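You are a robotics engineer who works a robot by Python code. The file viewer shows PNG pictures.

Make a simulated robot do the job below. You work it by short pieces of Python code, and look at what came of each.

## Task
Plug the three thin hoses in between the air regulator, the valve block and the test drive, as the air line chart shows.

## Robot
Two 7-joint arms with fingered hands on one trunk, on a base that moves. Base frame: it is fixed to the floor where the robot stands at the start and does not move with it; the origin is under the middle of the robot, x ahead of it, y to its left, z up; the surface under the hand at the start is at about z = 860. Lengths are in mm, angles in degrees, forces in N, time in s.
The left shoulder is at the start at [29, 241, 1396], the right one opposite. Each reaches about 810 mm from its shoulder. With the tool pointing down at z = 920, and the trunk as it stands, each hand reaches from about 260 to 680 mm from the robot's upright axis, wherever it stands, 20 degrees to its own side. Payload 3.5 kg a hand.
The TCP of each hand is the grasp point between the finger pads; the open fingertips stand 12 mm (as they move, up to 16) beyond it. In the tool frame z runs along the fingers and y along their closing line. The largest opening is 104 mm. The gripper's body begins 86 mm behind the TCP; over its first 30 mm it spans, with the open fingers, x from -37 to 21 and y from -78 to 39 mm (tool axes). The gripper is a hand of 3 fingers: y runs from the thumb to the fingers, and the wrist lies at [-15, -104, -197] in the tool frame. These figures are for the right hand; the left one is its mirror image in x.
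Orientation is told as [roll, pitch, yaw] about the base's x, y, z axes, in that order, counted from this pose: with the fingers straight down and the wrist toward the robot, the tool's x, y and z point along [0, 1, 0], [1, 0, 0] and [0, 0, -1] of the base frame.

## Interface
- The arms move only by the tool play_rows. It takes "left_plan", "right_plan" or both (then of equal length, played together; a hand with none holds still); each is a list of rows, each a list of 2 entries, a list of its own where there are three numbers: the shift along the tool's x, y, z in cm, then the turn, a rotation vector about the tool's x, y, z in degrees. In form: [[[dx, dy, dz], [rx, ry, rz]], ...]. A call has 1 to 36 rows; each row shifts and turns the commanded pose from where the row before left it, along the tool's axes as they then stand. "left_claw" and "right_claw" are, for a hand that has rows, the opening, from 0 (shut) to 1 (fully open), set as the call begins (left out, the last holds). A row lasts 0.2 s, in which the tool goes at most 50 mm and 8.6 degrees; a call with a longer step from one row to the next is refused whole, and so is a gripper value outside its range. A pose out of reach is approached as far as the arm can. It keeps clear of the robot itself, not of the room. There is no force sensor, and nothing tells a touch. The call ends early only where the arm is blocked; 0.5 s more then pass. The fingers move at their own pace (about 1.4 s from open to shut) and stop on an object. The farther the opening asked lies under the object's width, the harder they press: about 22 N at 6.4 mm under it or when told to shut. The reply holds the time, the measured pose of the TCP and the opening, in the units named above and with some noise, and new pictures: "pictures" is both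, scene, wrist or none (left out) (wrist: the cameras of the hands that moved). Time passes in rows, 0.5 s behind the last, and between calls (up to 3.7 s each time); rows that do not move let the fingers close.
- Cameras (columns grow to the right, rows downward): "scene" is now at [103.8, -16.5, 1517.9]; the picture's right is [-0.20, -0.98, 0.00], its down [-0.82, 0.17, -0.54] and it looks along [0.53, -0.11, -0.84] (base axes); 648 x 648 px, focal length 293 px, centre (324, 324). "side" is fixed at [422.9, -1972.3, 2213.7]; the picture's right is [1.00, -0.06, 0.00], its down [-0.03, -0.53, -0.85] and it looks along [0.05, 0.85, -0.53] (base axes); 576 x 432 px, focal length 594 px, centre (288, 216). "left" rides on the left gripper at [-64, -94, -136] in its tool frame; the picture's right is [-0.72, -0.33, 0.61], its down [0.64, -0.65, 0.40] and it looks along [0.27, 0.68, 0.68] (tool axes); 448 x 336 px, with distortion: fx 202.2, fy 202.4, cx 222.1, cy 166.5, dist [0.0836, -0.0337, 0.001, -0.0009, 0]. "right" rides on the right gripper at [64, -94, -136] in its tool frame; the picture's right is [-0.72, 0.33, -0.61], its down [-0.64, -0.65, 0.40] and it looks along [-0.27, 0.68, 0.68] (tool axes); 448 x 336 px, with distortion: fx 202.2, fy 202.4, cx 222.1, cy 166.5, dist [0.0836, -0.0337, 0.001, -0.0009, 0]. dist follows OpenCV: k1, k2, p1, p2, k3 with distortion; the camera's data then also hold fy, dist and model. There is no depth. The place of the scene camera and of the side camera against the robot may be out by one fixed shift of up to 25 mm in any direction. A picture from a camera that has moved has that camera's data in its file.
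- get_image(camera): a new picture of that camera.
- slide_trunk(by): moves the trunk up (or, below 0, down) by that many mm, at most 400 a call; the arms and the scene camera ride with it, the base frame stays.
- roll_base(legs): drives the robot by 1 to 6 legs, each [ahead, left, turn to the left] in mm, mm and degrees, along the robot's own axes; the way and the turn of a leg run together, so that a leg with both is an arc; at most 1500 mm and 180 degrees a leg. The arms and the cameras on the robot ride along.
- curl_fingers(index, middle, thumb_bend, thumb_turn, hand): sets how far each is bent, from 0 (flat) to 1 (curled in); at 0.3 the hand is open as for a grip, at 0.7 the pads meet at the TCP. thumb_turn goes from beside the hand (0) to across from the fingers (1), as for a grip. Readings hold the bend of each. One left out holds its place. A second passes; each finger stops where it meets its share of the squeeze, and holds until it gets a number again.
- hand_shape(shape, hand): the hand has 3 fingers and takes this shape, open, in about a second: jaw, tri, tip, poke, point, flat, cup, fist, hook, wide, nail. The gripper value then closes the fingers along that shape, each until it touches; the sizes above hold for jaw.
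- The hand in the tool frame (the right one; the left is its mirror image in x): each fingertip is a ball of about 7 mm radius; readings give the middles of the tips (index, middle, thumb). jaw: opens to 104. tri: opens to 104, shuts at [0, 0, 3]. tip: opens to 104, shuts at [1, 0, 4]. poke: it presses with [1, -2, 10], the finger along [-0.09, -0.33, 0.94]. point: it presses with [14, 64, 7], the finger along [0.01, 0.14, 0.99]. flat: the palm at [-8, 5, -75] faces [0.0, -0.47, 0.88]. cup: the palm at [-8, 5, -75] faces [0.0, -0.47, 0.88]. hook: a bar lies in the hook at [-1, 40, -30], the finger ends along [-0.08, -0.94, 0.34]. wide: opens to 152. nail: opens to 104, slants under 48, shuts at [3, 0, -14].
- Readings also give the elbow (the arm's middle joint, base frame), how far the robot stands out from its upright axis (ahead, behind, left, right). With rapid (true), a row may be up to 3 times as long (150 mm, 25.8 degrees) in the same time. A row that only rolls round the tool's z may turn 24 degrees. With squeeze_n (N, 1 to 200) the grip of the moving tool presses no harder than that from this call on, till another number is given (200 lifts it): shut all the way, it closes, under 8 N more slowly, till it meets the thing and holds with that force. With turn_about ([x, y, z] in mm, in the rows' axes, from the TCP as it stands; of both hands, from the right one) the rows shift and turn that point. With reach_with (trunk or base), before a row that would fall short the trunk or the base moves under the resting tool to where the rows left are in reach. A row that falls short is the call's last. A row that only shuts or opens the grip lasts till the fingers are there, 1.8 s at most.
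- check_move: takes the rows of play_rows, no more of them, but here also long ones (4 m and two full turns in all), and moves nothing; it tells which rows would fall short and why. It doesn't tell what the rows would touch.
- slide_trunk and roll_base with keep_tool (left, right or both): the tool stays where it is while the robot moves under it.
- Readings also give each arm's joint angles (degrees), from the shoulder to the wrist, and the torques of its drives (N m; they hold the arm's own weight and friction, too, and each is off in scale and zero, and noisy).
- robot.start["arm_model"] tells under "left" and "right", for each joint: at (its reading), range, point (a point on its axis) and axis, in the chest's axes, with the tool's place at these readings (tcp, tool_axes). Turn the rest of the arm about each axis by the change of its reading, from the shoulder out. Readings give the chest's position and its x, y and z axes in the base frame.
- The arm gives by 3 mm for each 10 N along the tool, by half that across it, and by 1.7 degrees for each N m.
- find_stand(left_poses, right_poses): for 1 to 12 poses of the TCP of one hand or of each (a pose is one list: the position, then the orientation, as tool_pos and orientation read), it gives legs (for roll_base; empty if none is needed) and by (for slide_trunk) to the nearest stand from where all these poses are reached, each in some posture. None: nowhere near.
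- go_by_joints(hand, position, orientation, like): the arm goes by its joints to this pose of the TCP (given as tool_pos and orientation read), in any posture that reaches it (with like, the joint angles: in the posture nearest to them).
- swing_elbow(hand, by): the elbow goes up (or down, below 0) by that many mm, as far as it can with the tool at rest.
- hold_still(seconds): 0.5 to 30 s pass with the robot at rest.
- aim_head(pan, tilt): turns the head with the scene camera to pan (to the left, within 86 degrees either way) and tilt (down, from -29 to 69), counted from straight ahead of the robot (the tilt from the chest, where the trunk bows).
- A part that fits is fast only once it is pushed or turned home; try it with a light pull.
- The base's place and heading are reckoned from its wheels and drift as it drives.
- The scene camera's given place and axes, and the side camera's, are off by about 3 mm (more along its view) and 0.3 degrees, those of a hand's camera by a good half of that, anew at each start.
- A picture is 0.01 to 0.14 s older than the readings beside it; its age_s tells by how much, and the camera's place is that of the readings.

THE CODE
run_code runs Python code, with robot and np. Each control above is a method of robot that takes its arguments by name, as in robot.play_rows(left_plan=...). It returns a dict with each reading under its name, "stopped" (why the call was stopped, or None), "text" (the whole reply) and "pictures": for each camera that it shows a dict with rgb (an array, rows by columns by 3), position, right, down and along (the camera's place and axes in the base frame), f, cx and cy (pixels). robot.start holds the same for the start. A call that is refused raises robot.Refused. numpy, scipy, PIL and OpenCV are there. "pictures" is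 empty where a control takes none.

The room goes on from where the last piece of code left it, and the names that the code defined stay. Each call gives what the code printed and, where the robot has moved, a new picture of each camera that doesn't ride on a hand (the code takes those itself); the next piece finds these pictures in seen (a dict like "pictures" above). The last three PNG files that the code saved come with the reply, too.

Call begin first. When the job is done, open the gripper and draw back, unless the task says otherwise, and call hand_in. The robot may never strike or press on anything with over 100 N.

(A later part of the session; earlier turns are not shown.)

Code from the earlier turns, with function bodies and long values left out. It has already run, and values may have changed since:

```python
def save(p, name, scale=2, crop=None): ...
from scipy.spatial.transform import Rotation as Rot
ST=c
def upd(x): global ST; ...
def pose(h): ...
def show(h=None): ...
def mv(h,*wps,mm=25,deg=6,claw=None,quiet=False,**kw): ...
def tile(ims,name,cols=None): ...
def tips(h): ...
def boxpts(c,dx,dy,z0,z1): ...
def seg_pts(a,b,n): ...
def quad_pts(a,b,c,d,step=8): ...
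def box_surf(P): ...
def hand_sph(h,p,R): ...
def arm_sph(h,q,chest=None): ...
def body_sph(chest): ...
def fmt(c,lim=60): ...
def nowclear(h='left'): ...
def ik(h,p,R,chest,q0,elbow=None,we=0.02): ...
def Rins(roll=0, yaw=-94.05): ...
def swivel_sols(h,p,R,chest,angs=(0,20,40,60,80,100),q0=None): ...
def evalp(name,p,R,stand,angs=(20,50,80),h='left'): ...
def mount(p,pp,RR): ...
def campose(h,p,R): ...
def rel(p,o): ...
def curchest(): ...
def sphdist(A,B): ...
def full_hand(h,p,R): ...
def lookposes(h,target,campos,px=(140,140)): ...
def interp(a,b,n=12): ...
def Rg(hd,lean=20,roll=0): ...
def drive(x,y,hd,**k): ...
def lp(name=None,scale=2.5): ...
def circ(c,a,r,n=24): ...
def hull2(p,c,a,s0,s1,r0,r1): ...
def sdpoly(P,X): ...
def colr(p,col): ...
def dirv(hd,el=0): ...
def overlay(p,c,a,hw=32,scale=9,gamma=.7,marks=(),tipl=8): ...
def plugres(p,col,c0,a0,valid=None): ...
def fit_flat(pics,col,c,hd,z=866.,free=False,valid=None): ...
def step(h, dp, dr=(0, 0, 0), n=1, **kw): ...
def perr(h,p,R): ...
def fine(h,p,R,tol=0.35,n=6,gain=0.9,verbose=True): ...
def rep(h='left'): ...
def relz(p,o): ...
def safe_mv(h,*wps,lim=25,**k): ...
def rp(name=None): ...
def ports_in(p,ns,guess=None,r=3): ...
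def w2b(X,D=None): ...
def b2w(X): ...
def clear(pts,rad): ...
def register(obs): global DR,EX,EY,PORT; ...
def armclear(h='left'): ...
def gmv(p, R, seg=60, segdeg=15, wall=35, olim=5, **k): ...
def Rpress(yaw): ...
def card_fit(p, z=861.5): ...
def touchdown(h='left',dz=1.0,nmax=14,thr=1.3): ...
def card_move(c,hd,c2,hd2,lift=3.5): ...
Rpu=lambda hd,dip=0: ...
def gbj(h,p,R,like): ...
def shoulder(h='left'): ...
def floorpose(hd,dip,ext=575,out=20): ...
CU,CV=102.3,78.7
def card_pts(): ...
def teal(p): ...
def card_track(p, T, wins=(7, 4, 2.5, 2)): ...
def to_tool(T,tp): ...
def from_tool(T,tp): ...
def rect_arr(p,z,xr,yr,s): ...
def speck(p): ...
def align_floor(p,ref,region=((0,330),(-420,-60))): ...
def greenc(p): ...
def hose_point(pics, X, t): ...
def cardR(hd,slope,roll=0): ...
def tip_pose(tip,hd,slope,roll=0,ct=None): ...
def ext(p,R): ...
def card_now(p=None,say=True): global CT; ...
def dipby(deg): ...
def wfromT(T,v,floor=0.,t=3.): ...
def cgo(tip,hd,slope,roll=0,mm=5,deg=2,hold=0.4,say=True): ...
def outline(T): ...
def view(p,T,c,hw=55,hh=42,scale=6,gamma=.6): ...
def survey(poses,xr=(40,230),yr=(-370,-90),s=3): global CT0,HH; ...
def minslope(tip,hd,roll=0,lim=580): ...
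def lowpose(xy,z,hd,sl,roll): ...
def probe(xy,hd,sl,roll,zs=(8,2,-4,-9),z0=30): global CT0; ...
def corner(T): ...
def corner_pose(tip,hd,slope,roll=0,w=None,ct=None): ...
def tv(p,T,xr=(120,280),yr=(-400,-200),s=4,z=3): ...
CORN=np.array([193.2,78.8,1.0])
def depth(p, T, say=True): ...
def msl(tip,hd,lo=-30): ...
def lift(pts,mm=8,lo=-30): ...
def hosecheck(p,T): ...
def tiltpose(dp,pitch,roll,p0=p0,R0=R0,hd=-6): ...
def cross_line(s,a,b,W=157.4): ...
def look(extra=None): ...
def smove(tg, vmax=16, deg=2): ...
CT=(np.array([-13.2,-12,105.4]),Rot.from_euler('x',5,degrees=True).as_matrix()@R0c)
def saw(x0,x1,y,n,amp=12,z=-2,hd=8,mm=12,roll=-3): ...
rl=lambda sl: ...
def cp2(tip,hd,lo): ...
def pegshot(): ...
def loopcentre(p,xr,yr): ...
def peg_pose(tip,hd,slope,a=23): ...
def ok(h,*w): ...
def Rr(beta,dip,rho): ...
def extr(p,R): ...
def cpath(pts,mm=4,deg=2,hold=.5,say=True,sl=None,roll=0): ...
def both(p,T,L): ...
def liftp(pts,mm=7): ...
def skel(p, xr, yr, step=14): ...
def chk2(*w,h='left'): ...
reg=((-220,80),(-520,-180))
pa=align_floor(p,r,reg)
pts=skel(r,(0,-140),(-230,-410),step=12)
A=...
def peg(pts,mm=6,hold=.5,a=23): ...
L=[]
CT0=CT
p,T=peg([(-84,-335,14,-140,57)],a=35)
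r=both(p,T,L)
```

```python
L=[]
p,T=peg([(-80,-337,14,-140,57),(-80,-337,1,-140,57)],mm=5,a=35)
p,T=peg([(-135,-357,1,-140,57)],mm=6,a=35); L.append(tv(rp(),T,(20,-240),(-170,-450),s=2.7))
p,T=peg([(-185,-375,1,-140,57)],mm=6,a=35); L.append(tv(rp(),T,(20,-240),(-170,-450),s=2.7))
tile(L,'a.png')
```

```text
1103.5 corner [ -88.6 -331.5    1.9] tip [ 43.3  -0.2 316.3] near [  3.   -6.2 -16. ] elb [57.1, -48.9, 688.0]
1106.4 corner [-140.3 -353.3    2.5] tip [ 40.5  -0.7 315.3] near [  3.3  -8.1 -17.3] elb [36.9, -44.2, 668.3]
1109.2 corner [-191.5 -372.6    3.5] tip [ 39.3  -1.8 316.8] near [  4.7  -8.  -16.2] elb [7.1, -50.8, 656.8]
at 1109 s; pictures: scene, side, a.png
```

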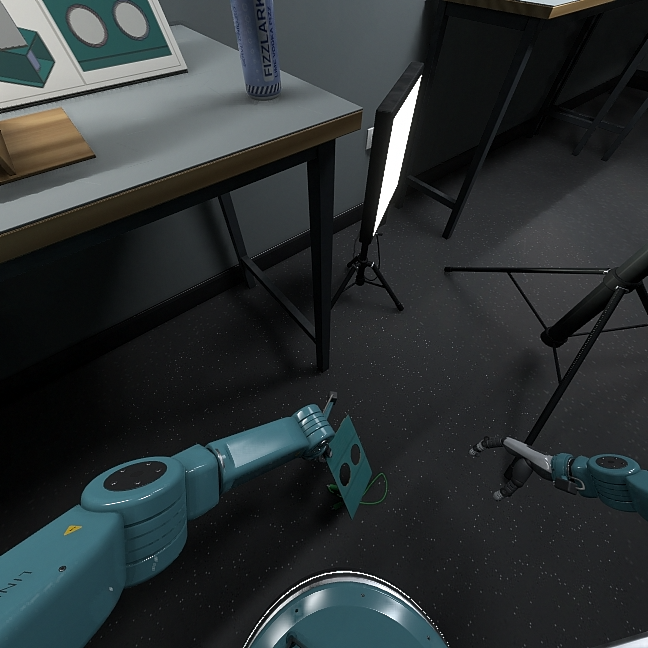

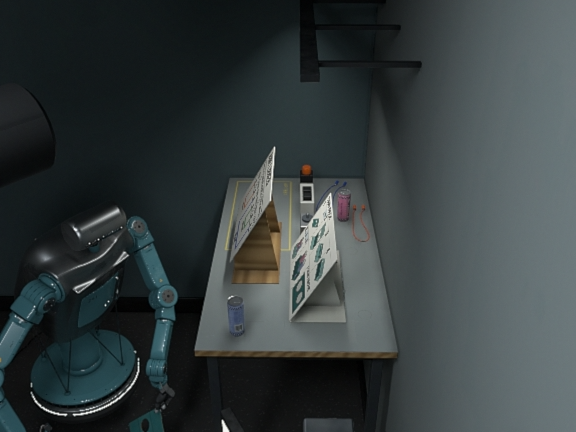

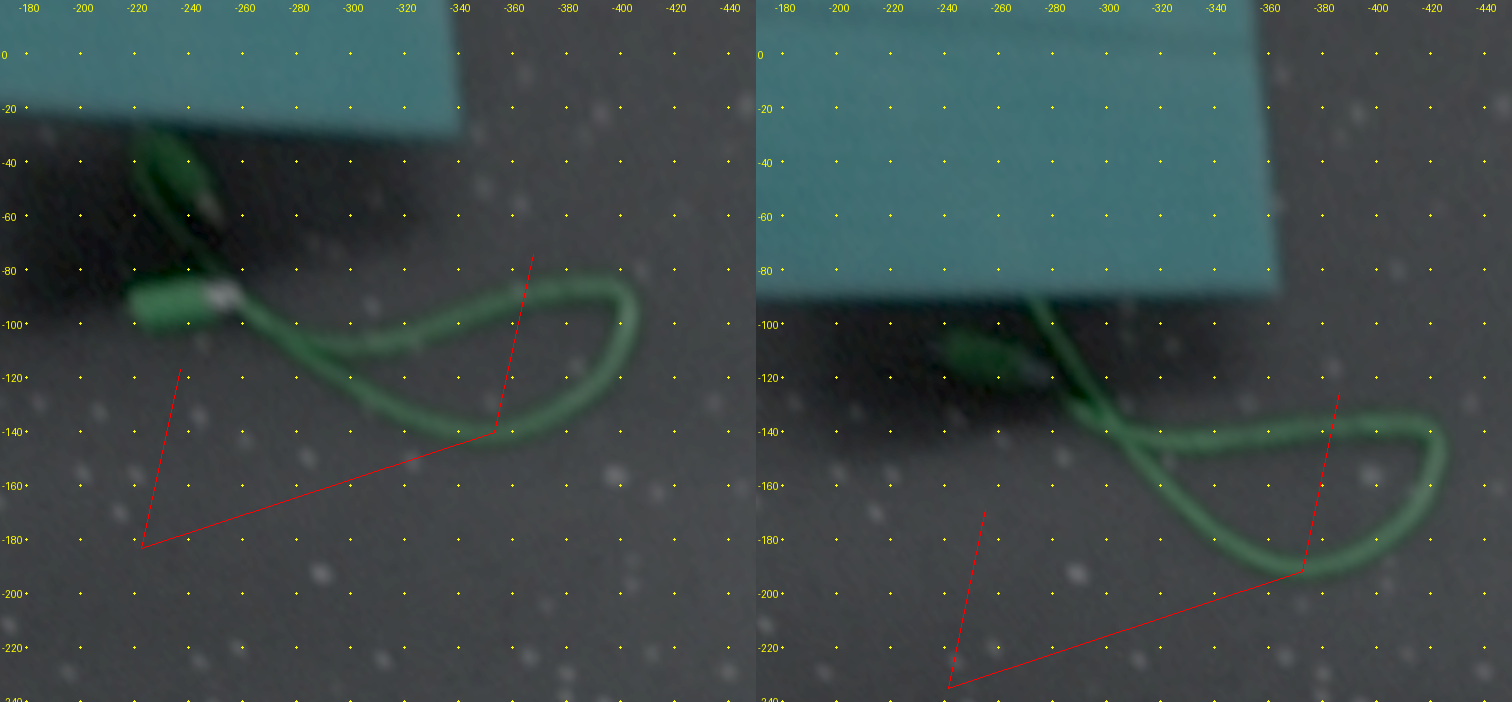

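```python
L=[]
p,T=peg([(-222,-388,1,-138,57)],mm=6,a=35); L.append(tv(rp(),T,(-20,-280),(-190,-470),s=2.7))
p,T=peg([(-208,-385,3,-138,57),(-200,-380,45,-136,55),(-110,-340,70,-120,42)],mm=12,a=30); r=rp(); L.append(tv(r,T,(-20,-280),(-190,-470),s=2.7))
tile(L,'a.png')
def heights(p,r,xr,yr,step=12):
    pa=align_floor(p,r,((xr[1]-100,xr[0]+100),(yr[1]-100,yr[0]+60))); pts=skel(r,xr,yr,step=step); c=np.mean([q for q,t in pts],0)
    for q,t in sorted(pts,key=lambda a:np.arctan2(a[0][1]-c[1],a[0][0]-c[0])):
        X,n_,res=hose_point([pa,r],[q[0],q[1],3],[-t[0],-t[1],0])
        if n_==2: print(X,end=' ')
    print(); return pa
pa=heights(p,r,(-120,-260),(-290,-460))
```

```text
1111.6 corner [-229.  -388.1    3.3] tip [ 36.3  -4.4 316.2] near [  1.5  -9.  -16.8] elb [-13.2, -56.6, 654.5]
1116.5 corner [-109.7 -341.1   68.8] tip [ 34.    2.7 317.7] near [  2.9  -5.2 -15.6] elb [68.2, 157.1, 663.5]
align 44 [ 0.58 -0.6   0.97 -0.24  0.24 -0.02]
[-221.3 -363.3    4.2] [-226.2 -381.4    4.5] [-224.3 -398.3    4.1] [-219.2 -409.9    3.5] [-203.9 -427.6    2.9] [-192.7 -432.5    2.8] [-180.6 -432.9    2.9] [-175.4 -415.     4.3] [-175.8 -394.     4.4] [-176.7 -382.     4.3] [-178.4 -363.6    4.2] [-179.4 -351.5    4.3] [-179.2 -337.9    5.7] [-206.5 -343.5    5. ] [-215.1 -353.     3.3]
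at 1117 s; pictures: scene, side, a.png
```

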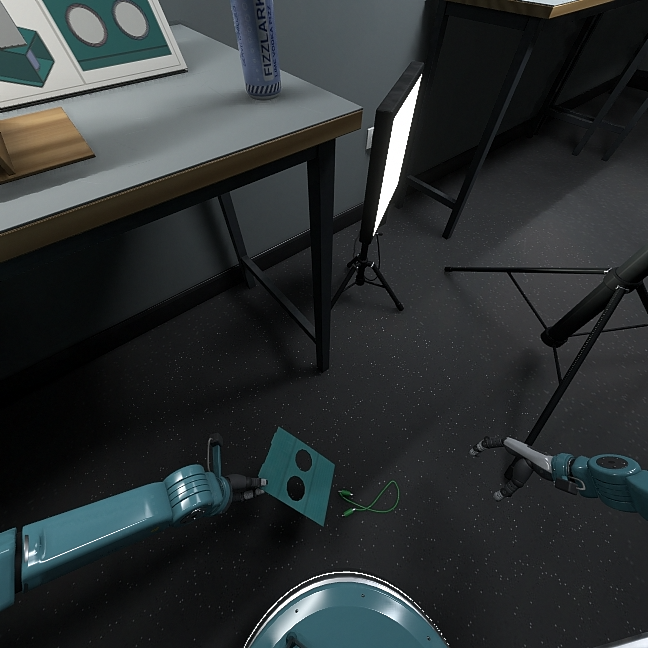

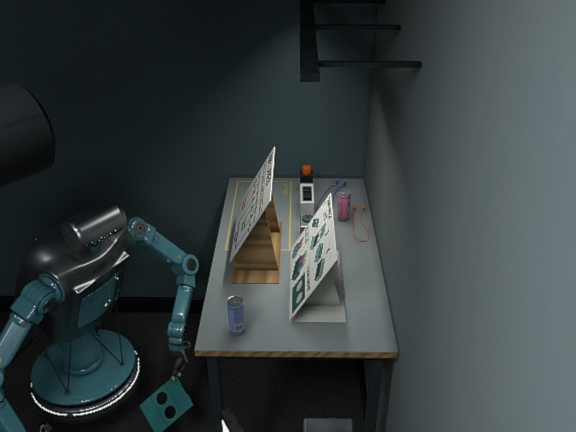

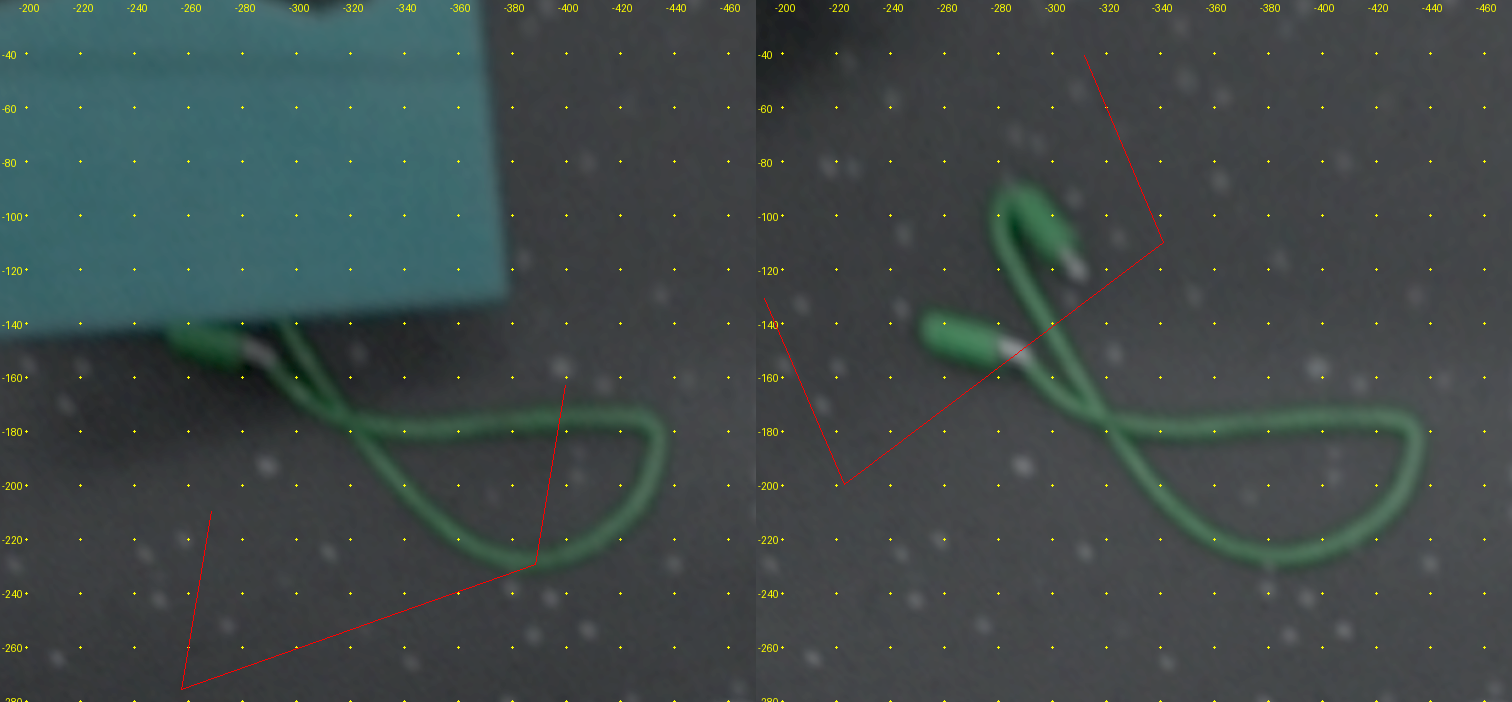

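```python
p,T=card_now(); 
def stand_search(path,ths,hosepts,rmin=322,top=8):
    SL=np.arange(26,41,1.); PR=[[corner_pose(q[:3],q[3],s_) for s_ in SL] for q in path]
    Wr=np.array([[a+R@np.array([15,-104,-197.]) for a,R in row] for row in PR]); Tc=np.array([[a for a,R in row] for row in PR])
    FR=np.array([[a+R@(CT0[0]+CT0[1]@(CORN*[1,-1,1])) for a,R in row] for row in PR])
    out=[]
    for th in ths:
        Rz=Rot.from_euler('z',th,degrees=True).as_matrix()[:2,:2]; best=None
        for bx in np.arange(-800,-200,10.):
            for by in np.arange(-400,250,10.):
                b=np.array([bx,by]); sh=np.r_[b+Rz@[190,241],896]
                if np.min(np.linalg.norm(np.array(hosepts)-b,axis=1))<275: continue
                e=np.linalg.norm(Wr-sh,axis=2); okk=(e<579)&(np.linalg.norm(Tc[...,:2]-b,axis=2)>rmin)&(np.linalg.norm(FR[...,:2]-b,axis=2)>262)
                if not okk.any(1).all(): continue
                sl=SL[okk.argmax(1)]; dr=np.linalg.norm(b+Rz@[190,-241]-path[-1][:2])
                c=sl.max()+.2*sl.mean()+dr*.01
                if best is None or c<best[0]: best=(c,bx,by,sl,dr)
        print(th,best and (best[1:3],best[3],round(best[4])))
HP=[(-226,-381),(-143,-255),(-180,-320),(-100,-290)]
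stand_search([(-192,-343,-2,-45),(-170,-355,-2,-45),(-170,-420,-2,-52),(-170,-440,-2,-68),(-155,-470,-2,-72)],[-30,-20,-10,0,10,20],HP)
```

```text
t 1116.5 near [  3.   -5.3 -15.7] far [-16.    0.  241.7] TIP [ -40.6 -311.5  120.1] slope 41.5 ny -0.58 108 0.25 ext 467
-30 ((np.float64(-690.0), np.float64(-260.0)), array([30., 29., 28., 29., 30.]), 500)
-20 ((np.float64(-670.0), np.float64(-300.0)), array([29., 29., 28., 29., 30.]), 436)
-10 ((np.float64(-630.0), np.float64(-360.0)), array([30., 29., 28., 29., 30.]), 367)
0 ((np.float64(-610.0), np.float64(-380.0)), array([29., 29., 28., 29., 30.]), 305)
10 ((np.float64(-600.0), np.float64(-390.0)), array([29., 28., 28., 30., 31.]), 249)
20 ((np.float64(-600.0), np.float64(-390.0)), array([28., 28., 28., 31., 33.]), 201)
at 1117 s; pictures: none, as the robot has not moved
```

```python
stand_search([(-192,-343,-2,-33),(-170,-352,-2,-33),(-170,-420,-2,-50),(-170,-440,-2,-68),(-160,-460,-2,-72)],[0,10,15],HP)
# card ride-along pose in the base frame must clear table leg; print where it would be
bx,by,th=ST['robot x, y, heading']; 
def ride(P,new):
    q=Rot.from_euler('z',-th,degrees=True).apply(np.array(P)-[bx,by,0]); return Rot.from_euler('z',new[2],degrees=True).apply(q)+[new[0],new[1],0]
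for new in [(-520,-150,-25),(-610,-370,8)]:
    print(new,ride(corner(T),new),ride(pose('left')[0],new),ride(ST['left_elbow'],new),ride(pose('right')[0],new),ride(ST['right_elbow'],new))
```

```text
0 ((np.float64(-670.0), np.float64(-400.0)), array([29., 28., 28., 31., 32.]), 368)
10 ((np.float64(-670.0), np.float64(-400.0)), array([28., 28., 29., 33., 35.]), 316)
15 ((np.float64(-670.0), np.float64(-400.0)), array([28., 28., 29., 34., 36.]), 292)
(-520, -150, -25) [-205.9 -439.8   68.8] [ -91.5 -224.9  275.7] [-73.1  72.2 663.5] [-369.3 -653.7  288.8] [-579.1 -648.5  708.2]
(-610, -370, 8) [-188.7 -442.    68.8] [-209.9 -199.5  275.7] [-356.2   59.8  663.5] [-209.3 -710.4  288.8] [-388.1 -820.3  708.2]
at 1117 s; pictures: none, as the robot has not moved
```

```python
drive(-520,-150,-25); drive(-640,-385,8)
upd(robot.aim_head(pan=0,tilt=55))
p,T=card_now(); r=rp()
save(r,'b.png',scale=2)
tile([tv(p,T,(-20,-280),(-190,-470),s=2.7),tv(r,T,(-20,-280),(-190,-470),s=2.7)],'a.png')
```

```text
left [-94.5, -225.0, 276.7] [-0.5, 49.8, 69.4] w 0.0 q [56.8, 35.1, -92.5, 85.2, -141.5, 41.9, -17.7] elb [-74.4, 70.4, 660.2]
right [-369.4, -655.4, 288.5] [36.0, 18.6, -29.7] w 84.1 q [11.6, 54.4, -34.6, 64.5, 142.6, -29.2, -51.7] elb [-577.8, -650.5, 707.8]
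 base [-521.8, -150.9, -24.9] chest [-367.5, -223.3, 906.0] [0.7994, -0.369, -0.4742] out [499.0, 240.0, 457.0, 568.0] t 1118.2
left [-245.2, -214.5, 275.4] [-0.5, 49.8, 102.7] w 0.0 q [56.8, 35.1, -92.5, 85.2, -141.5, 41.9, -17.7] elb [-392.9, 41.5, 664.3]
right [-237.1, -724.9, 288.4] [36.0, 18.6, 3.8] w 84.1 q [11.6, 54.5, -34.7, 64.5, 142.6, -29.2, -51.7] elb [-415.1, -837.3, 708.0]
 base [-642.9, -388.8, 8.6] chest [-475.2, -364.4, 905.1] [0.8702, 0.1334, -0.4742] out [499.0, 240.0, 457.0, 568.0] t 1120.2
t 1121.4 near [  1.7  -8.  -15.9] far [ -5.7  -0.5 242. ] TIP [-196.9 -393.7  119.6] slope 41.8 ny -0.64 108 0.25 ext 466
at 1121 s; pictures: scene, side, b.png, a.png
```

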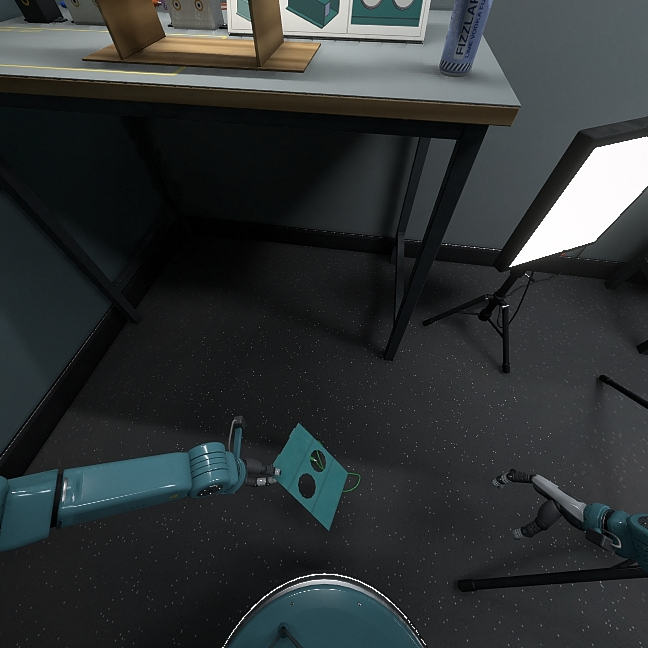

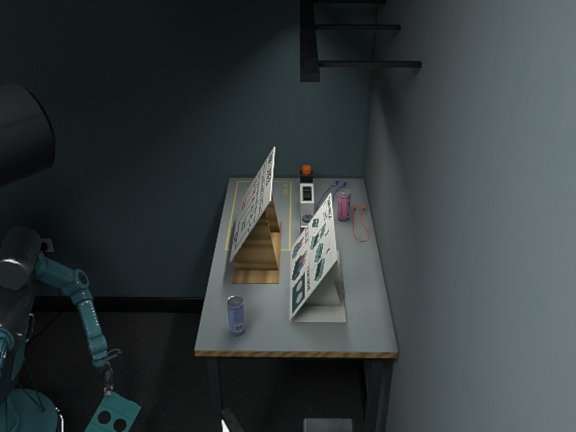

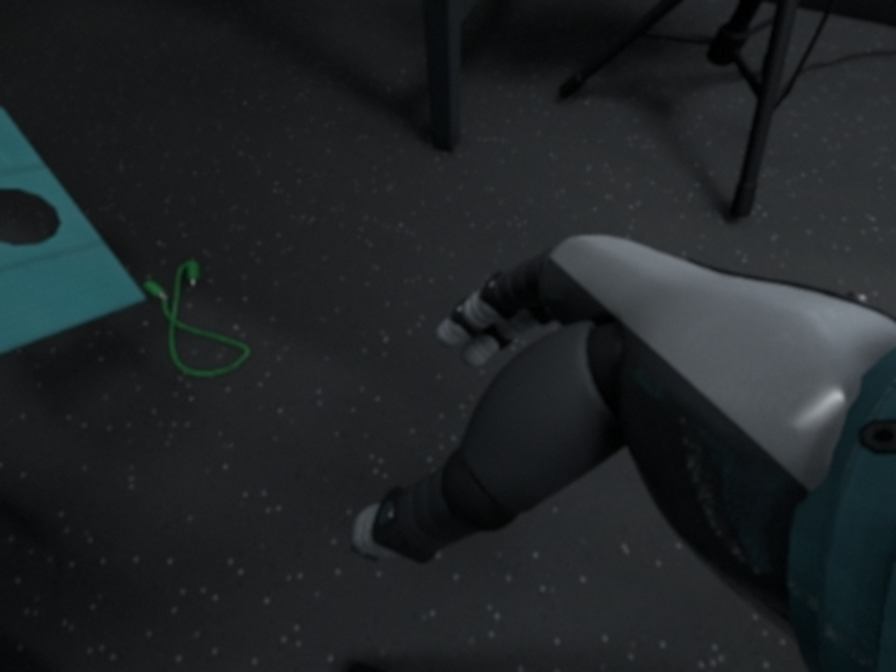

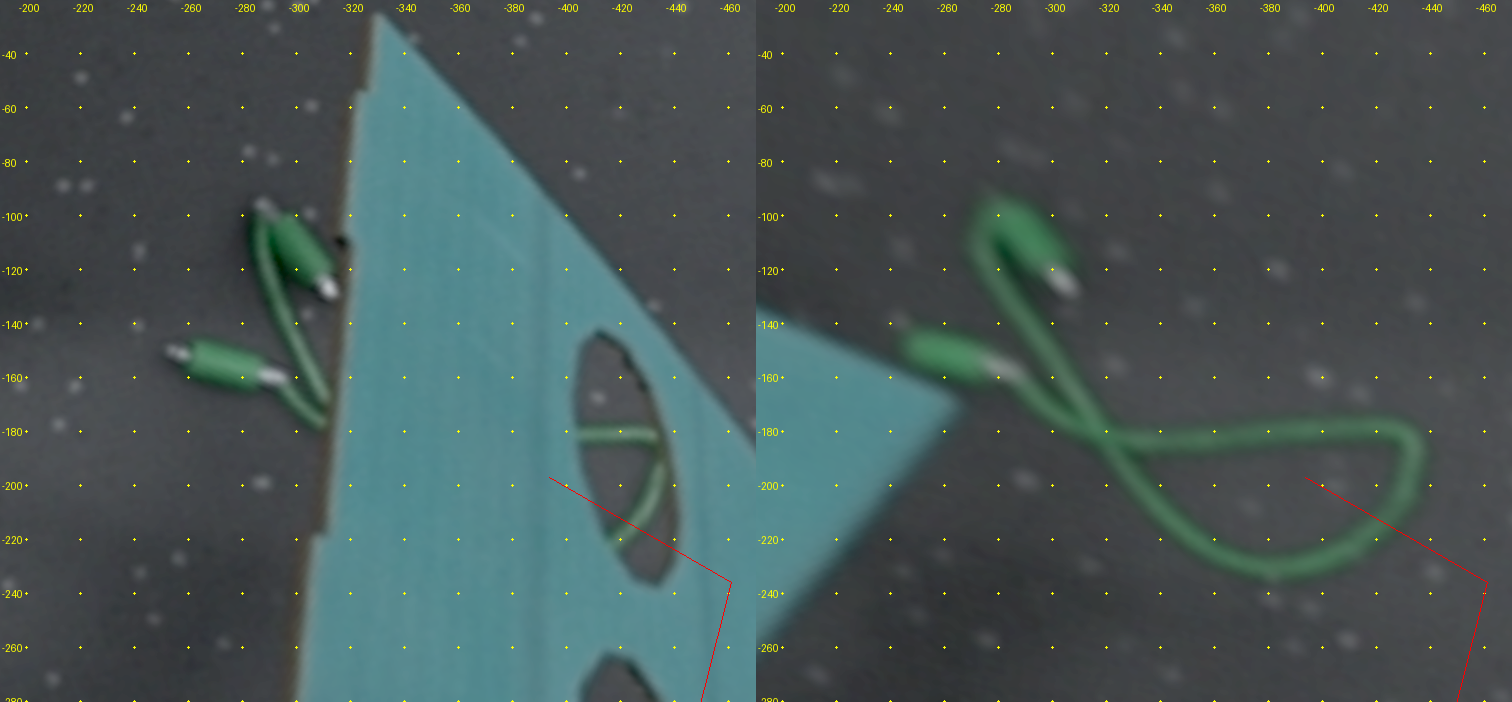

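```python
g=(np.array([-190,-590,250.]),Rr(-85,50,45)); print(round(extr(*g)),chk2(g,h='right'))
mv('right',g,mm=25,deg=5,quiet=True)
W=[corner_pose((-150,-380,80),-55,32),corner_pose((-196,-346,30),-35,28)]; print(chk2(*W),[round(ext(*w)) for w in W])
mv('left',*W,mm=14,deg=3,quiet=True); upd(robot.hold_still(seconds=.8))
p,T=card_now(); CT0=CT; r=rp(); print('corner',corner(T),corner(CT)); show()
pa=heights(p,r,(-150,-260),(-300,-460),step=10)
tile([tv(pa,T,(-80,-280),(-230,-470),s=3.2),tv(r,T,(-80,-280),(-230,-470),s=3.2)],'a.png')
```

```text
486 OK
OK [478, 546]
t 1129.6 near [  4.5  -8.2 -16.3] far [ -4.9   2.1 241.4] TIP [-233.7 -279.9   63.7] slope 28.8 ny -0.25 108 0.24 ext 544
corner [-202.6 -357.4   27.9] [ 47.8   4.9 315.4]
left [-424.2, -179.8, 173.3] [-0.7, 63.5, 150.2] w 0.0 q [0.9, 14.3, -31.2, 53.8, -158.7, -3.2, -26.3] elb [-613.6, -84.6, 622.3]
right [-191.1, -591.3, 249.3] [30.3, 27.2, -32.8] w 84.1 q [42.5, 49.2, -85.3, 78.7, 158.5, 21.2, -14.2] elb [-332.7, -799.0, 684.2]
 base [-643.1, -389.3, 8.6] chest [-473.9, -366.1, 905.0] [0.8701, 0.1338, -0.4743] out [467.0, 240.0, 371.0, 515.0] t 1129.6
align 35 [ 1.65 -1.57  1.72 -0.11  0.24  0.04]
[-228.2 -399.3    5.9] [-219.4 -415.4    1.4] [-212.7 -423.7    2.1] [-196.7 -432.5    3. ] [-180.5 -430.     3.7] [-179.  -420.     4.4] [-179.1 -401.5    4.4] [-179.9 -390.5    4.3] [-181.5 -372.5    4. ] [-183.2 -358.     4.4] [-157.8 -304.     2. ]
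at 1130 s; pictures: scene, side, a.png
```

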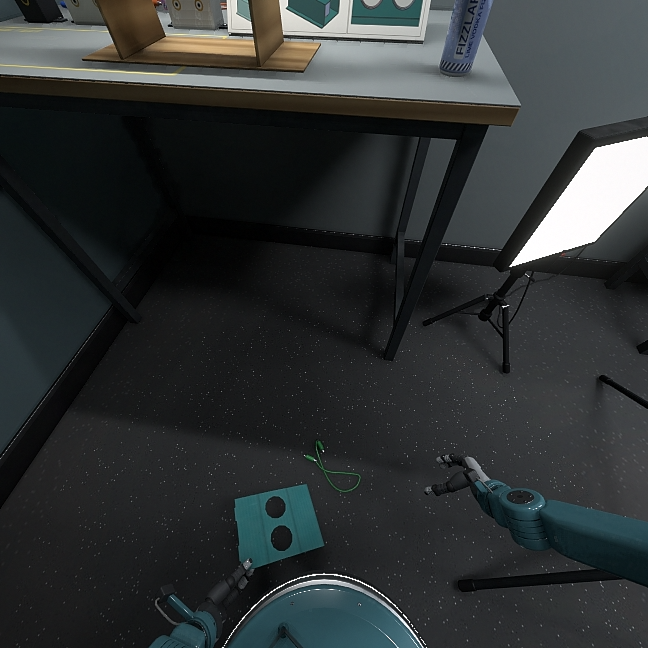

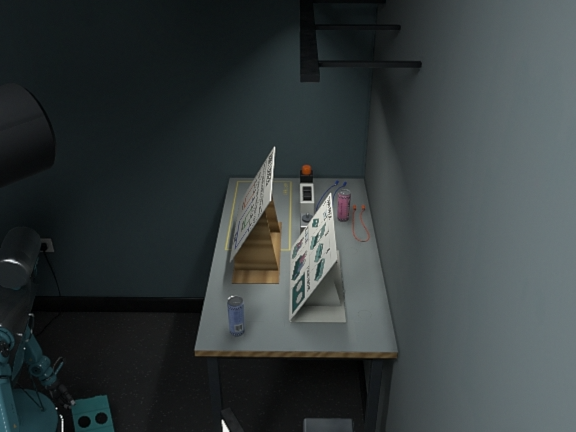

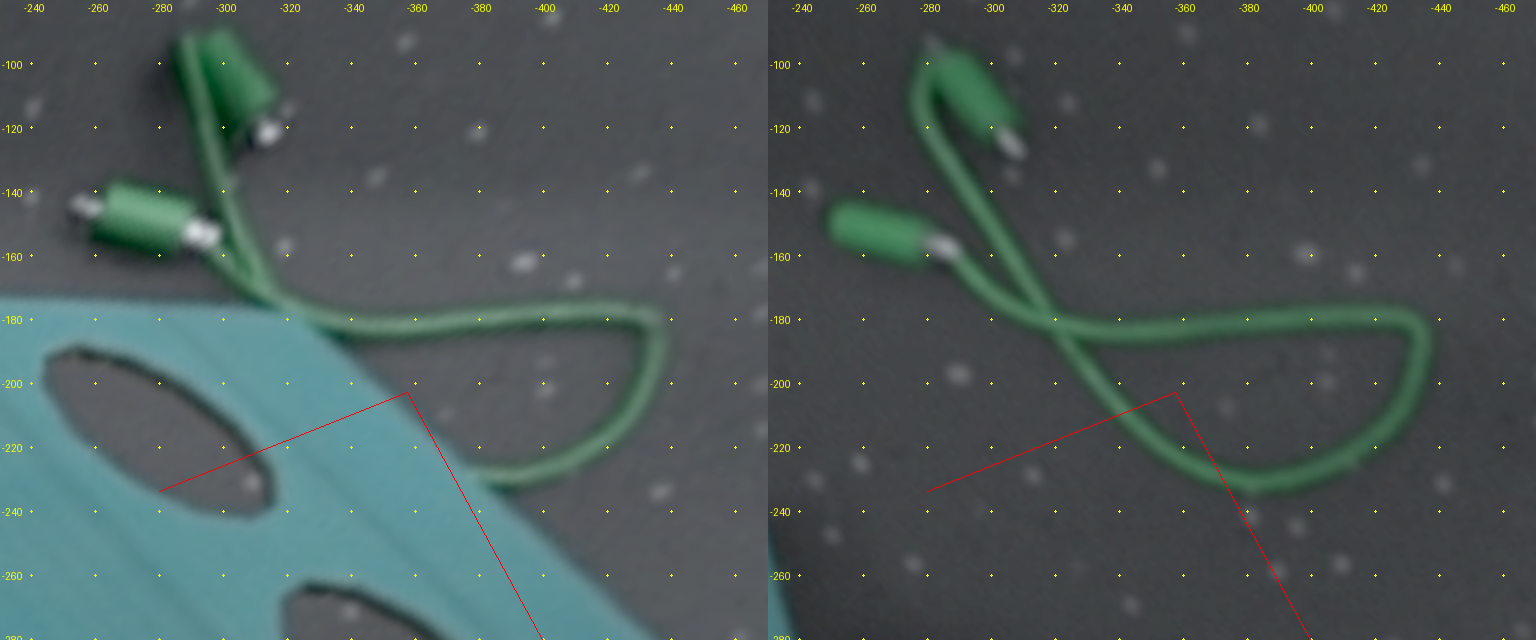

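```python
p,T=cpath([(-235,-300,40,-35,28)],mm=12,hold=.8); r=rp()
pa=heights(p,r,(-150,-260),(-300,-460),step=8)
L=[view(pa,T,np.array([-185,-325,5.]),hw=40,hh=30,scale=9),view(r,T,np.array([-185,-325,5.]),hw=40,hh=30,scale=9),tv(pa,T,(-100,-270),(-240,-460),s=3.2),tv(r,T,(-100,-270),(-240,-460),s=3.2)]
tile(L,'a.png',cols=2)
```

```text
t 1132.1 corner [-225.4 -294.7   39.8] sl 28 edges u 0.43 v 0.19 near [  5.2  -7.6 -15.1] tip [ 39.    4.5 317.8]
align 45 [ 0.82 -1.8   0.91 -0.14  0.23  0.02]
[-228.7 -372.4    4.5] [-230.2 -380.5    4.8] [-230.2 -389.     4.9] [-228.8 -397.1    5.1] [-222.3 -409.9   -0.1] [-216.8 -419.3    2.7] [-210.  -426.1    2.1] [-203.1 -430.2    2.6] [-193.6 -433.4    3.2] [-185.5 -433.7    3.3] [-179.7 -427.9    3.8] [-179.  -417.     4.3] [-179.1 -408.5    4.7] [-179.4 -400.     4.4] [-179.9 -392.     4.6] [-181. -378.    4.] [-182.4 -365.     4.3] [-183.3 -357.     4.5] [-153.2 -301.7    3. ] [-160.3 -305.6    2.1] [-183.9 -347.     4.9] [-180.1 -319.7    5.3] [-204. -337.    3.] [-210.2 -342.8    3. ] [-218.4 -352.1    3.5] [-225.8 -364.6    4.1]
at 1132 s; pictures: scene, side, a.png
```

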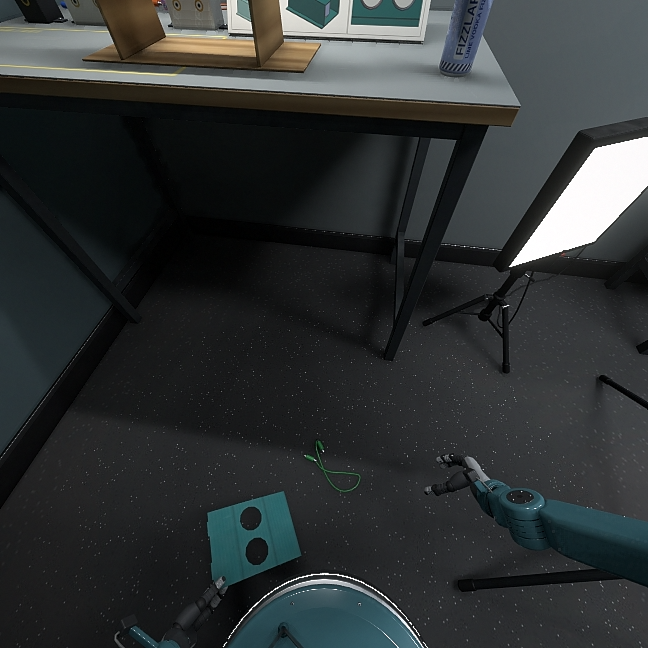

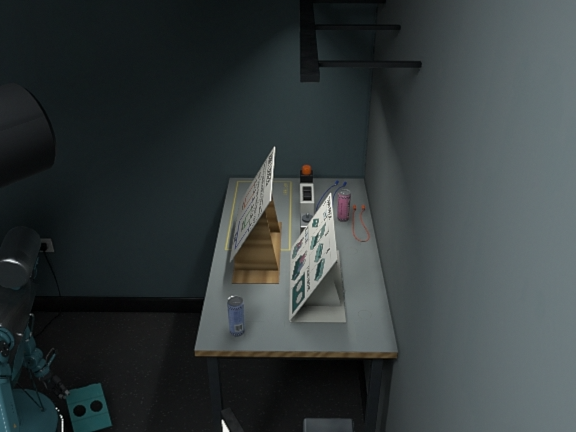

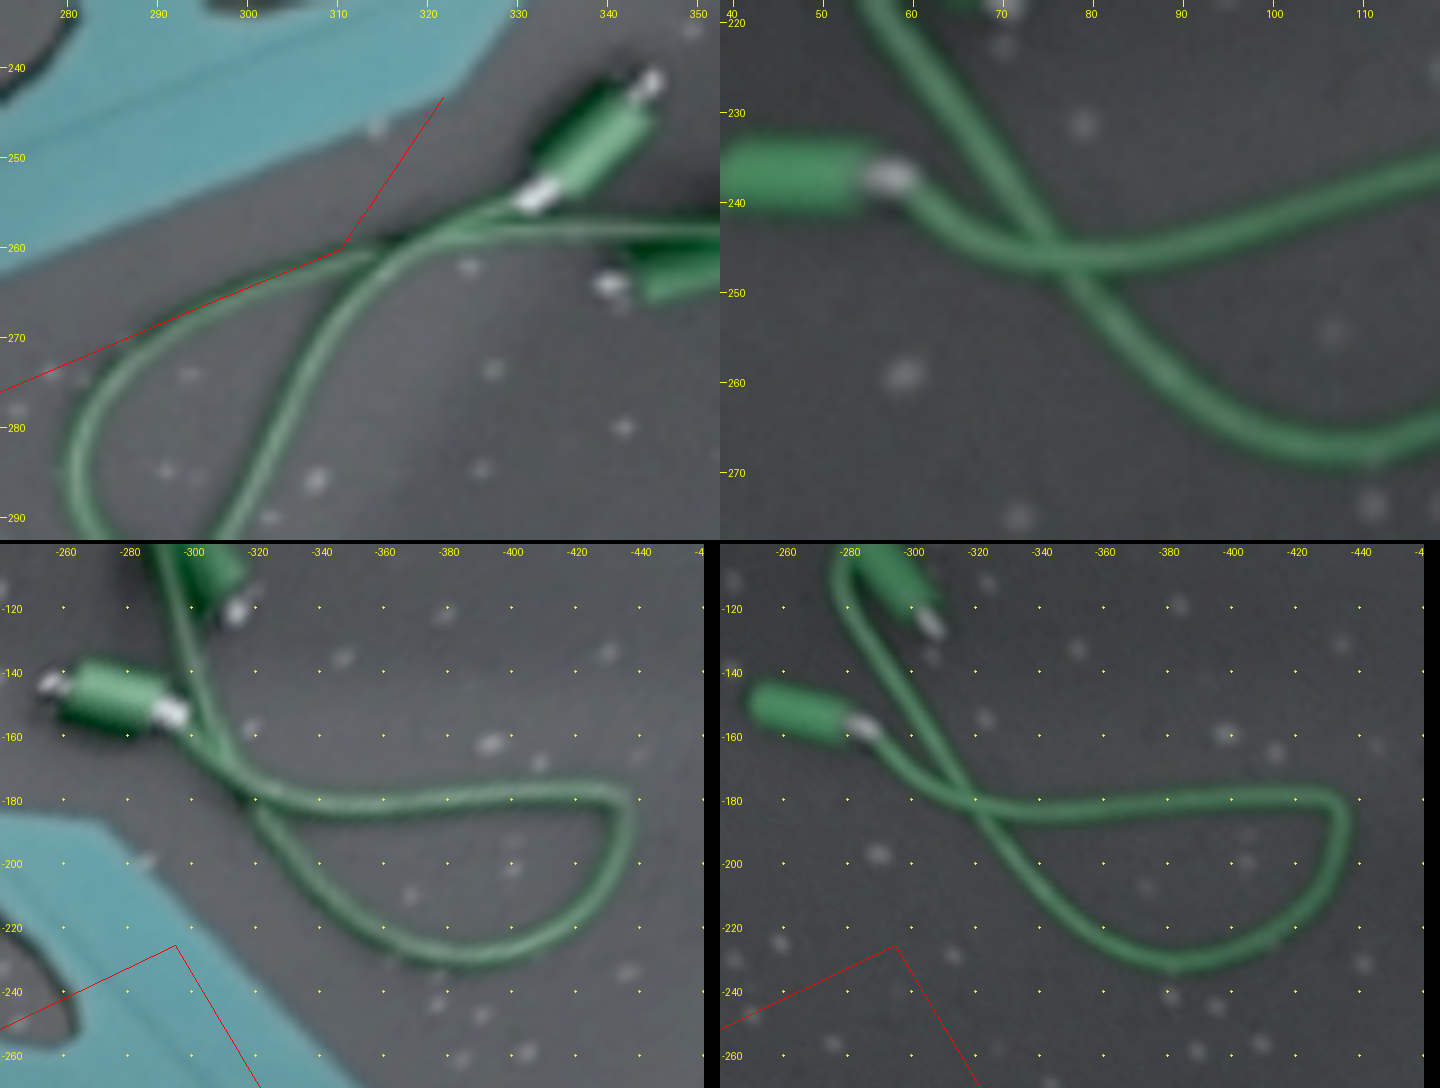

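```python
L=[]
p,T=cpath([(-197,-350,22,-33,28)],mm=10,hold=.8); CT0=CT
p,T=cpath([(-197,-351,14,-33,28),(-197,-351,-2.5,-33,28)],mm=4); r=both(p,T,L)
p,T=cpath([(-172,-352,-2.5,-33,28)],mm=4); r=both(p,T,L)
tile(L,'a.png',cols=2)
def hz(p,r,pts):
    pa=align_floor(p,r,((-330,-40),(-560,-240)))
    print([np.round(hose_point([pa,r],q[:3],q[3:]+(0,))[0],1).tolist() for q in pts]); return pa
pa=heights(p,r,(-130,-250),(-330,-460),step=10)
```

```text
RESYNC clock: 1133.4
left_tool_pos: [-445.4, -160.8, 174.0]
left_orientation: [-6.8, 64.3, 146.8]
left_gripper_width: 0.0
left_shape: jaw
left_bend: [0.7, 0.71, 0.7, 1.0]
left_fingertips: [[-5.1, 3.2, 3.9], [12.2, 4.1, 3.7], [1.4, -8.9, 3.3]]
left_joint angles: [-0.1, 15.6, -33.5, 50.5, -145.4, -10.9, -36.7]
left_joint torques: [-4.24, 1.99, -0.59, 1.68, 0.05, -0.33, -0.11]
left_elbow: [-622.2, -78.2, 624.3]
left hand out of reach, approached as far as the arm can: row 4 (row 4: the arm would meet the robot's body; short by 6.0 mm and 0.0 degrees)
right_tool_pos: [-191.0, -591.3, 249.3]
right_orienta
t 1134.2 corner [-208.2 -316.7   31.6] sl 28 edges u 0.44 v 0.18 near [  3.9  -8.  -16.8] tip [ 36.9   4.1 316.2]
RESYNC clock: 1134.8
left_tool_pos: [-445.3, -161.3, 174.0]
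left_orientation: [-6.8, 64.2, 146.8]
left_gripper_width: 0.0
left_shape: jaw
left_bend: [0.7, 0.71, 0.7, 1.0]
left_fingertips: [[-6.2, 2.3, 3.0], [12.2, 4.1, 3.7], [1.4, -8.9, 3.3]]
left_joint angles: [-0.2, 15.5, -33.4, 50.5, -145.4, -10.8, -36.9]
left_joint torques: [-4.0, 0.94, -0.8, 1.44, 0.03, -0.42, -0.05]
left_elbow: [-621.7, -75.9, 624.8]
left hand out of reach, approached as far as the arm can: row 2 (row 2: the arm would meet the robot's body; short by 4.0 mm and 0.0 degrees)
right_tool_pos: [-191.1, -591.3, 249.3]
right_orientati
t 1135.3 corner [-210.4 -320.9   30.2] sl 28 edges u 0.44 v 0.19 near [  4.5  -8.1 -16.9] tip [ 42.4   5.8 315.5]
RESYNC clock: 1136.1
left_tool_pos: [-447.1, -161.5, 174.2]
left_orientation: [-6.8, 64.3, 146.8]
left_gripper_width: 0.0
left_shape: jaw
left_bend: [0.7, 0.7, 0.69, 1.0]
left_fingertips: [[-5.0, 3.8, 3.6], [11.2, 5.7, 4.0], [0.8, -7.0, 2.1]]
left_joint angles: [0.1, 15.5, -33.7, 50.2, -145.3, -11.0, -36.7]
left_joint torques: [-3.92, 1.85, -0.58, 1.85, 0.04, -0.34, -0.11]
left_elbow: [-620.7, -78.1, 624.7]
left hand out of reach, approached as far as the arm can: row 1 (row 1: the arm would meet the robot's body; short by 3.0 mm and 0.0 degrees)
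right_tool_pos: [-191.1, -591.3, 249.3]
right_orientat
t 1136.6 corner [-202.6 -312.2   32.6] sl 28 edges u 0.48 v 0.07 near [  4.7  -5.6 -14.7] tip [ 30.4   2.4 319.1]
align 47 [ 1.24 -0.3   1.06 -0.18  0.36  0.02]
[-230.6 -385.5    4.9] [-229.1 -395.7    4.7] [-224.9 -408.5    6.9] [-218.7 -416.6    1.3] [-206.5 -428.6    2.5] [-196.1 -432.8    2.9] [-181.3 -431.2    3.5] [-178.9 -417.     4.3] [-179.3 -402.     4.3] [-180.2 -389.     4.2] [-181.6 -372.     3.8] [-183.  -360.     4.1] [-183.9 -350.     4.5] [-220.1 -354.4    3.4] [-226.1 -365.     4.5] [-229.5 -375.5    4.7]
at 1137 s; pictures: scene, side, a.png
```

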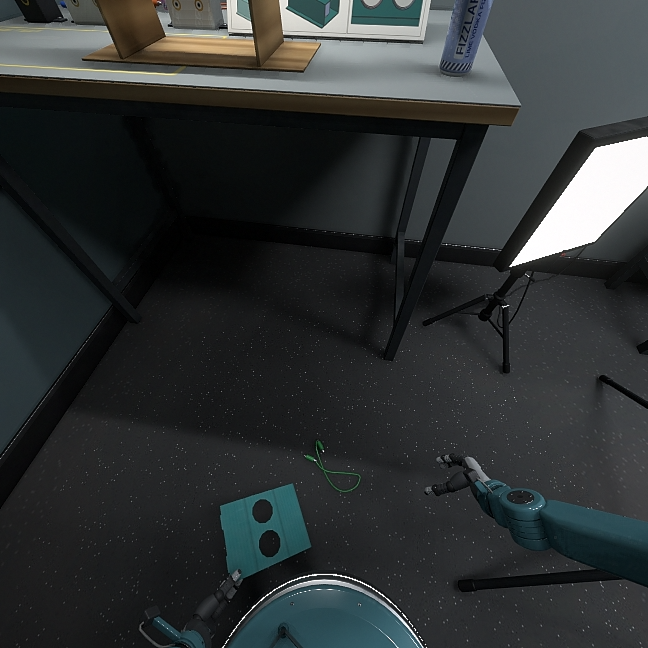

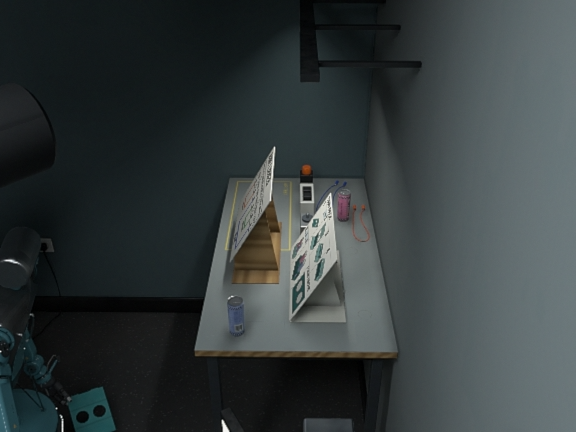

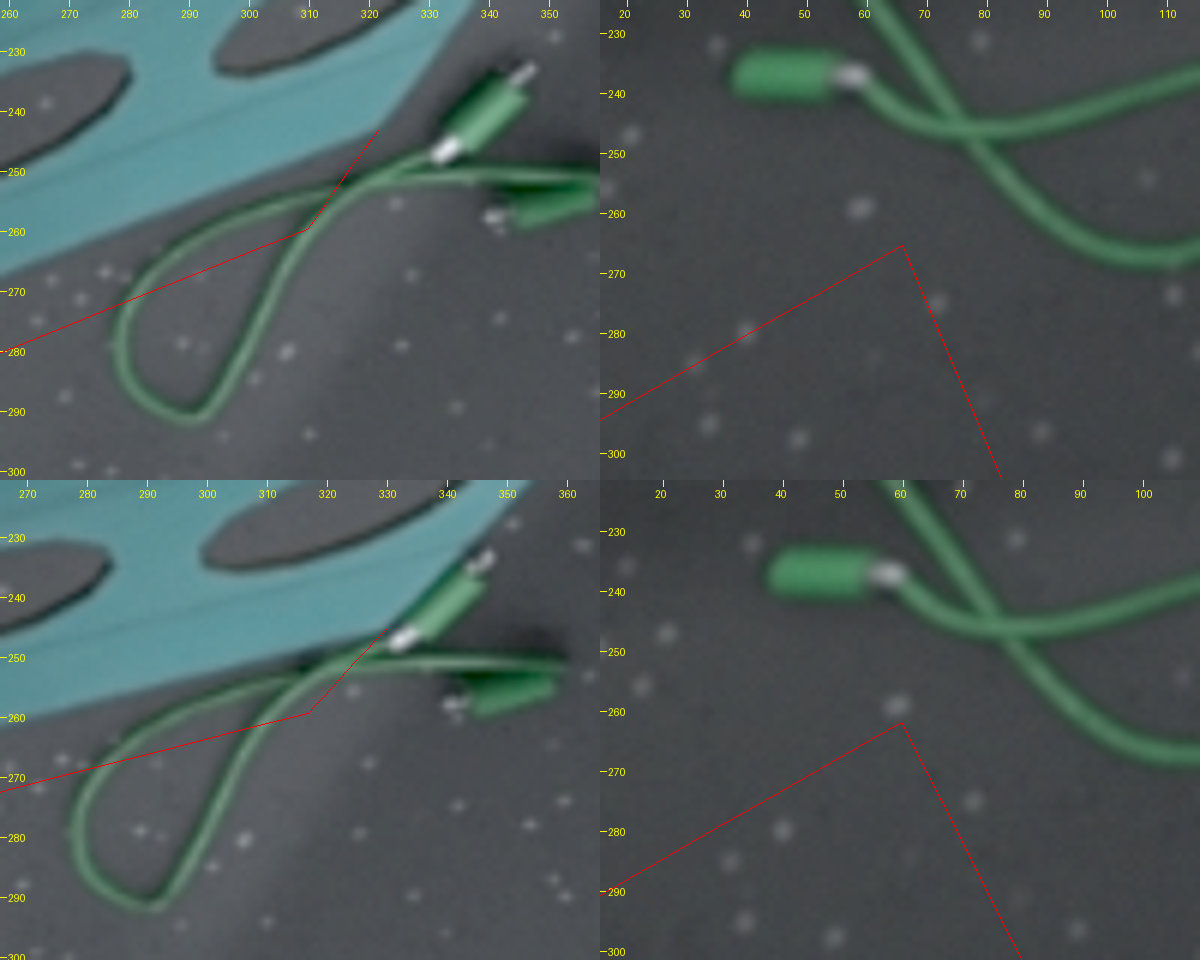

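```python
p,T=cpath([(-190,-310,60,-38,28)],mm=8,hold=.5)
drive(-695,-405,8); upd(robot.hold_still(seconds=1.5))
def cchk(pts,roll=0):
    W=[corner_pose(q[:3],q[3],q[4],roll) for q in pts]; print(chk2(*W),[round(ext(*w)) for w in W])
p,T=card_now(); CT0=CT
cchk([(-197,-350,22,-33,28),(-197,-351,-2.5,-33,28),(-170,-352,-2.5,-33,28),(-170,-420,-2.5,-50,30),(-170,-440,-2.5,-65,33)])
g=(np.array([-190,-590,250.]),Rr(-85,50,45)); print(round(extr(*g)),chk2(g,h='right'))
mv('right',g,mm=25,deg=5,quiet=True)
save(p,'b.png',scale=2)
```

```text
t 1138.8 corner [-182.1 -306.6   61.4] sl 28 edges u 0.45 v 0.13 near [  5.7  -6.5 -15.2] tip [ 27.5   0.4 318.9]
left [-459.1, -149.8, 202.2] [-0.4, 64.0, 147.4] w 0.0 q [-0.6, 26.0, -35.0, 66.1, -142.5, 1.3, -34.7] elb [-674.6, -39.8, 642.2]
right [-244.4, -611.0, 249.3] [30.4, 27.2, -33.3] w 84.1 q [42.6, 49.2, -85.4, 78.7, 158.5, 21.2, -14.2] elb [-391.4, -815.4, 683.5]
 base [-696.2, -408.9, 8.0] chest [-526.0, -381.1, 905.1] [0.8714, 0.1242, -0.4746] out [467.0, 240.0, 431.0, 515.0] t 1140.1
t 1141.6 near [  2.3  -8.4 -15.6] far [-13.6  -4.5 242. ] TIP [-266.3 -255.2  100.2] slope 27.6 ny -0.32 108 0.27 ext 517
OK [550, 575, 575, 569, 573]
503 OK
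at 1143 s; pictures: scene, side, b.png
```

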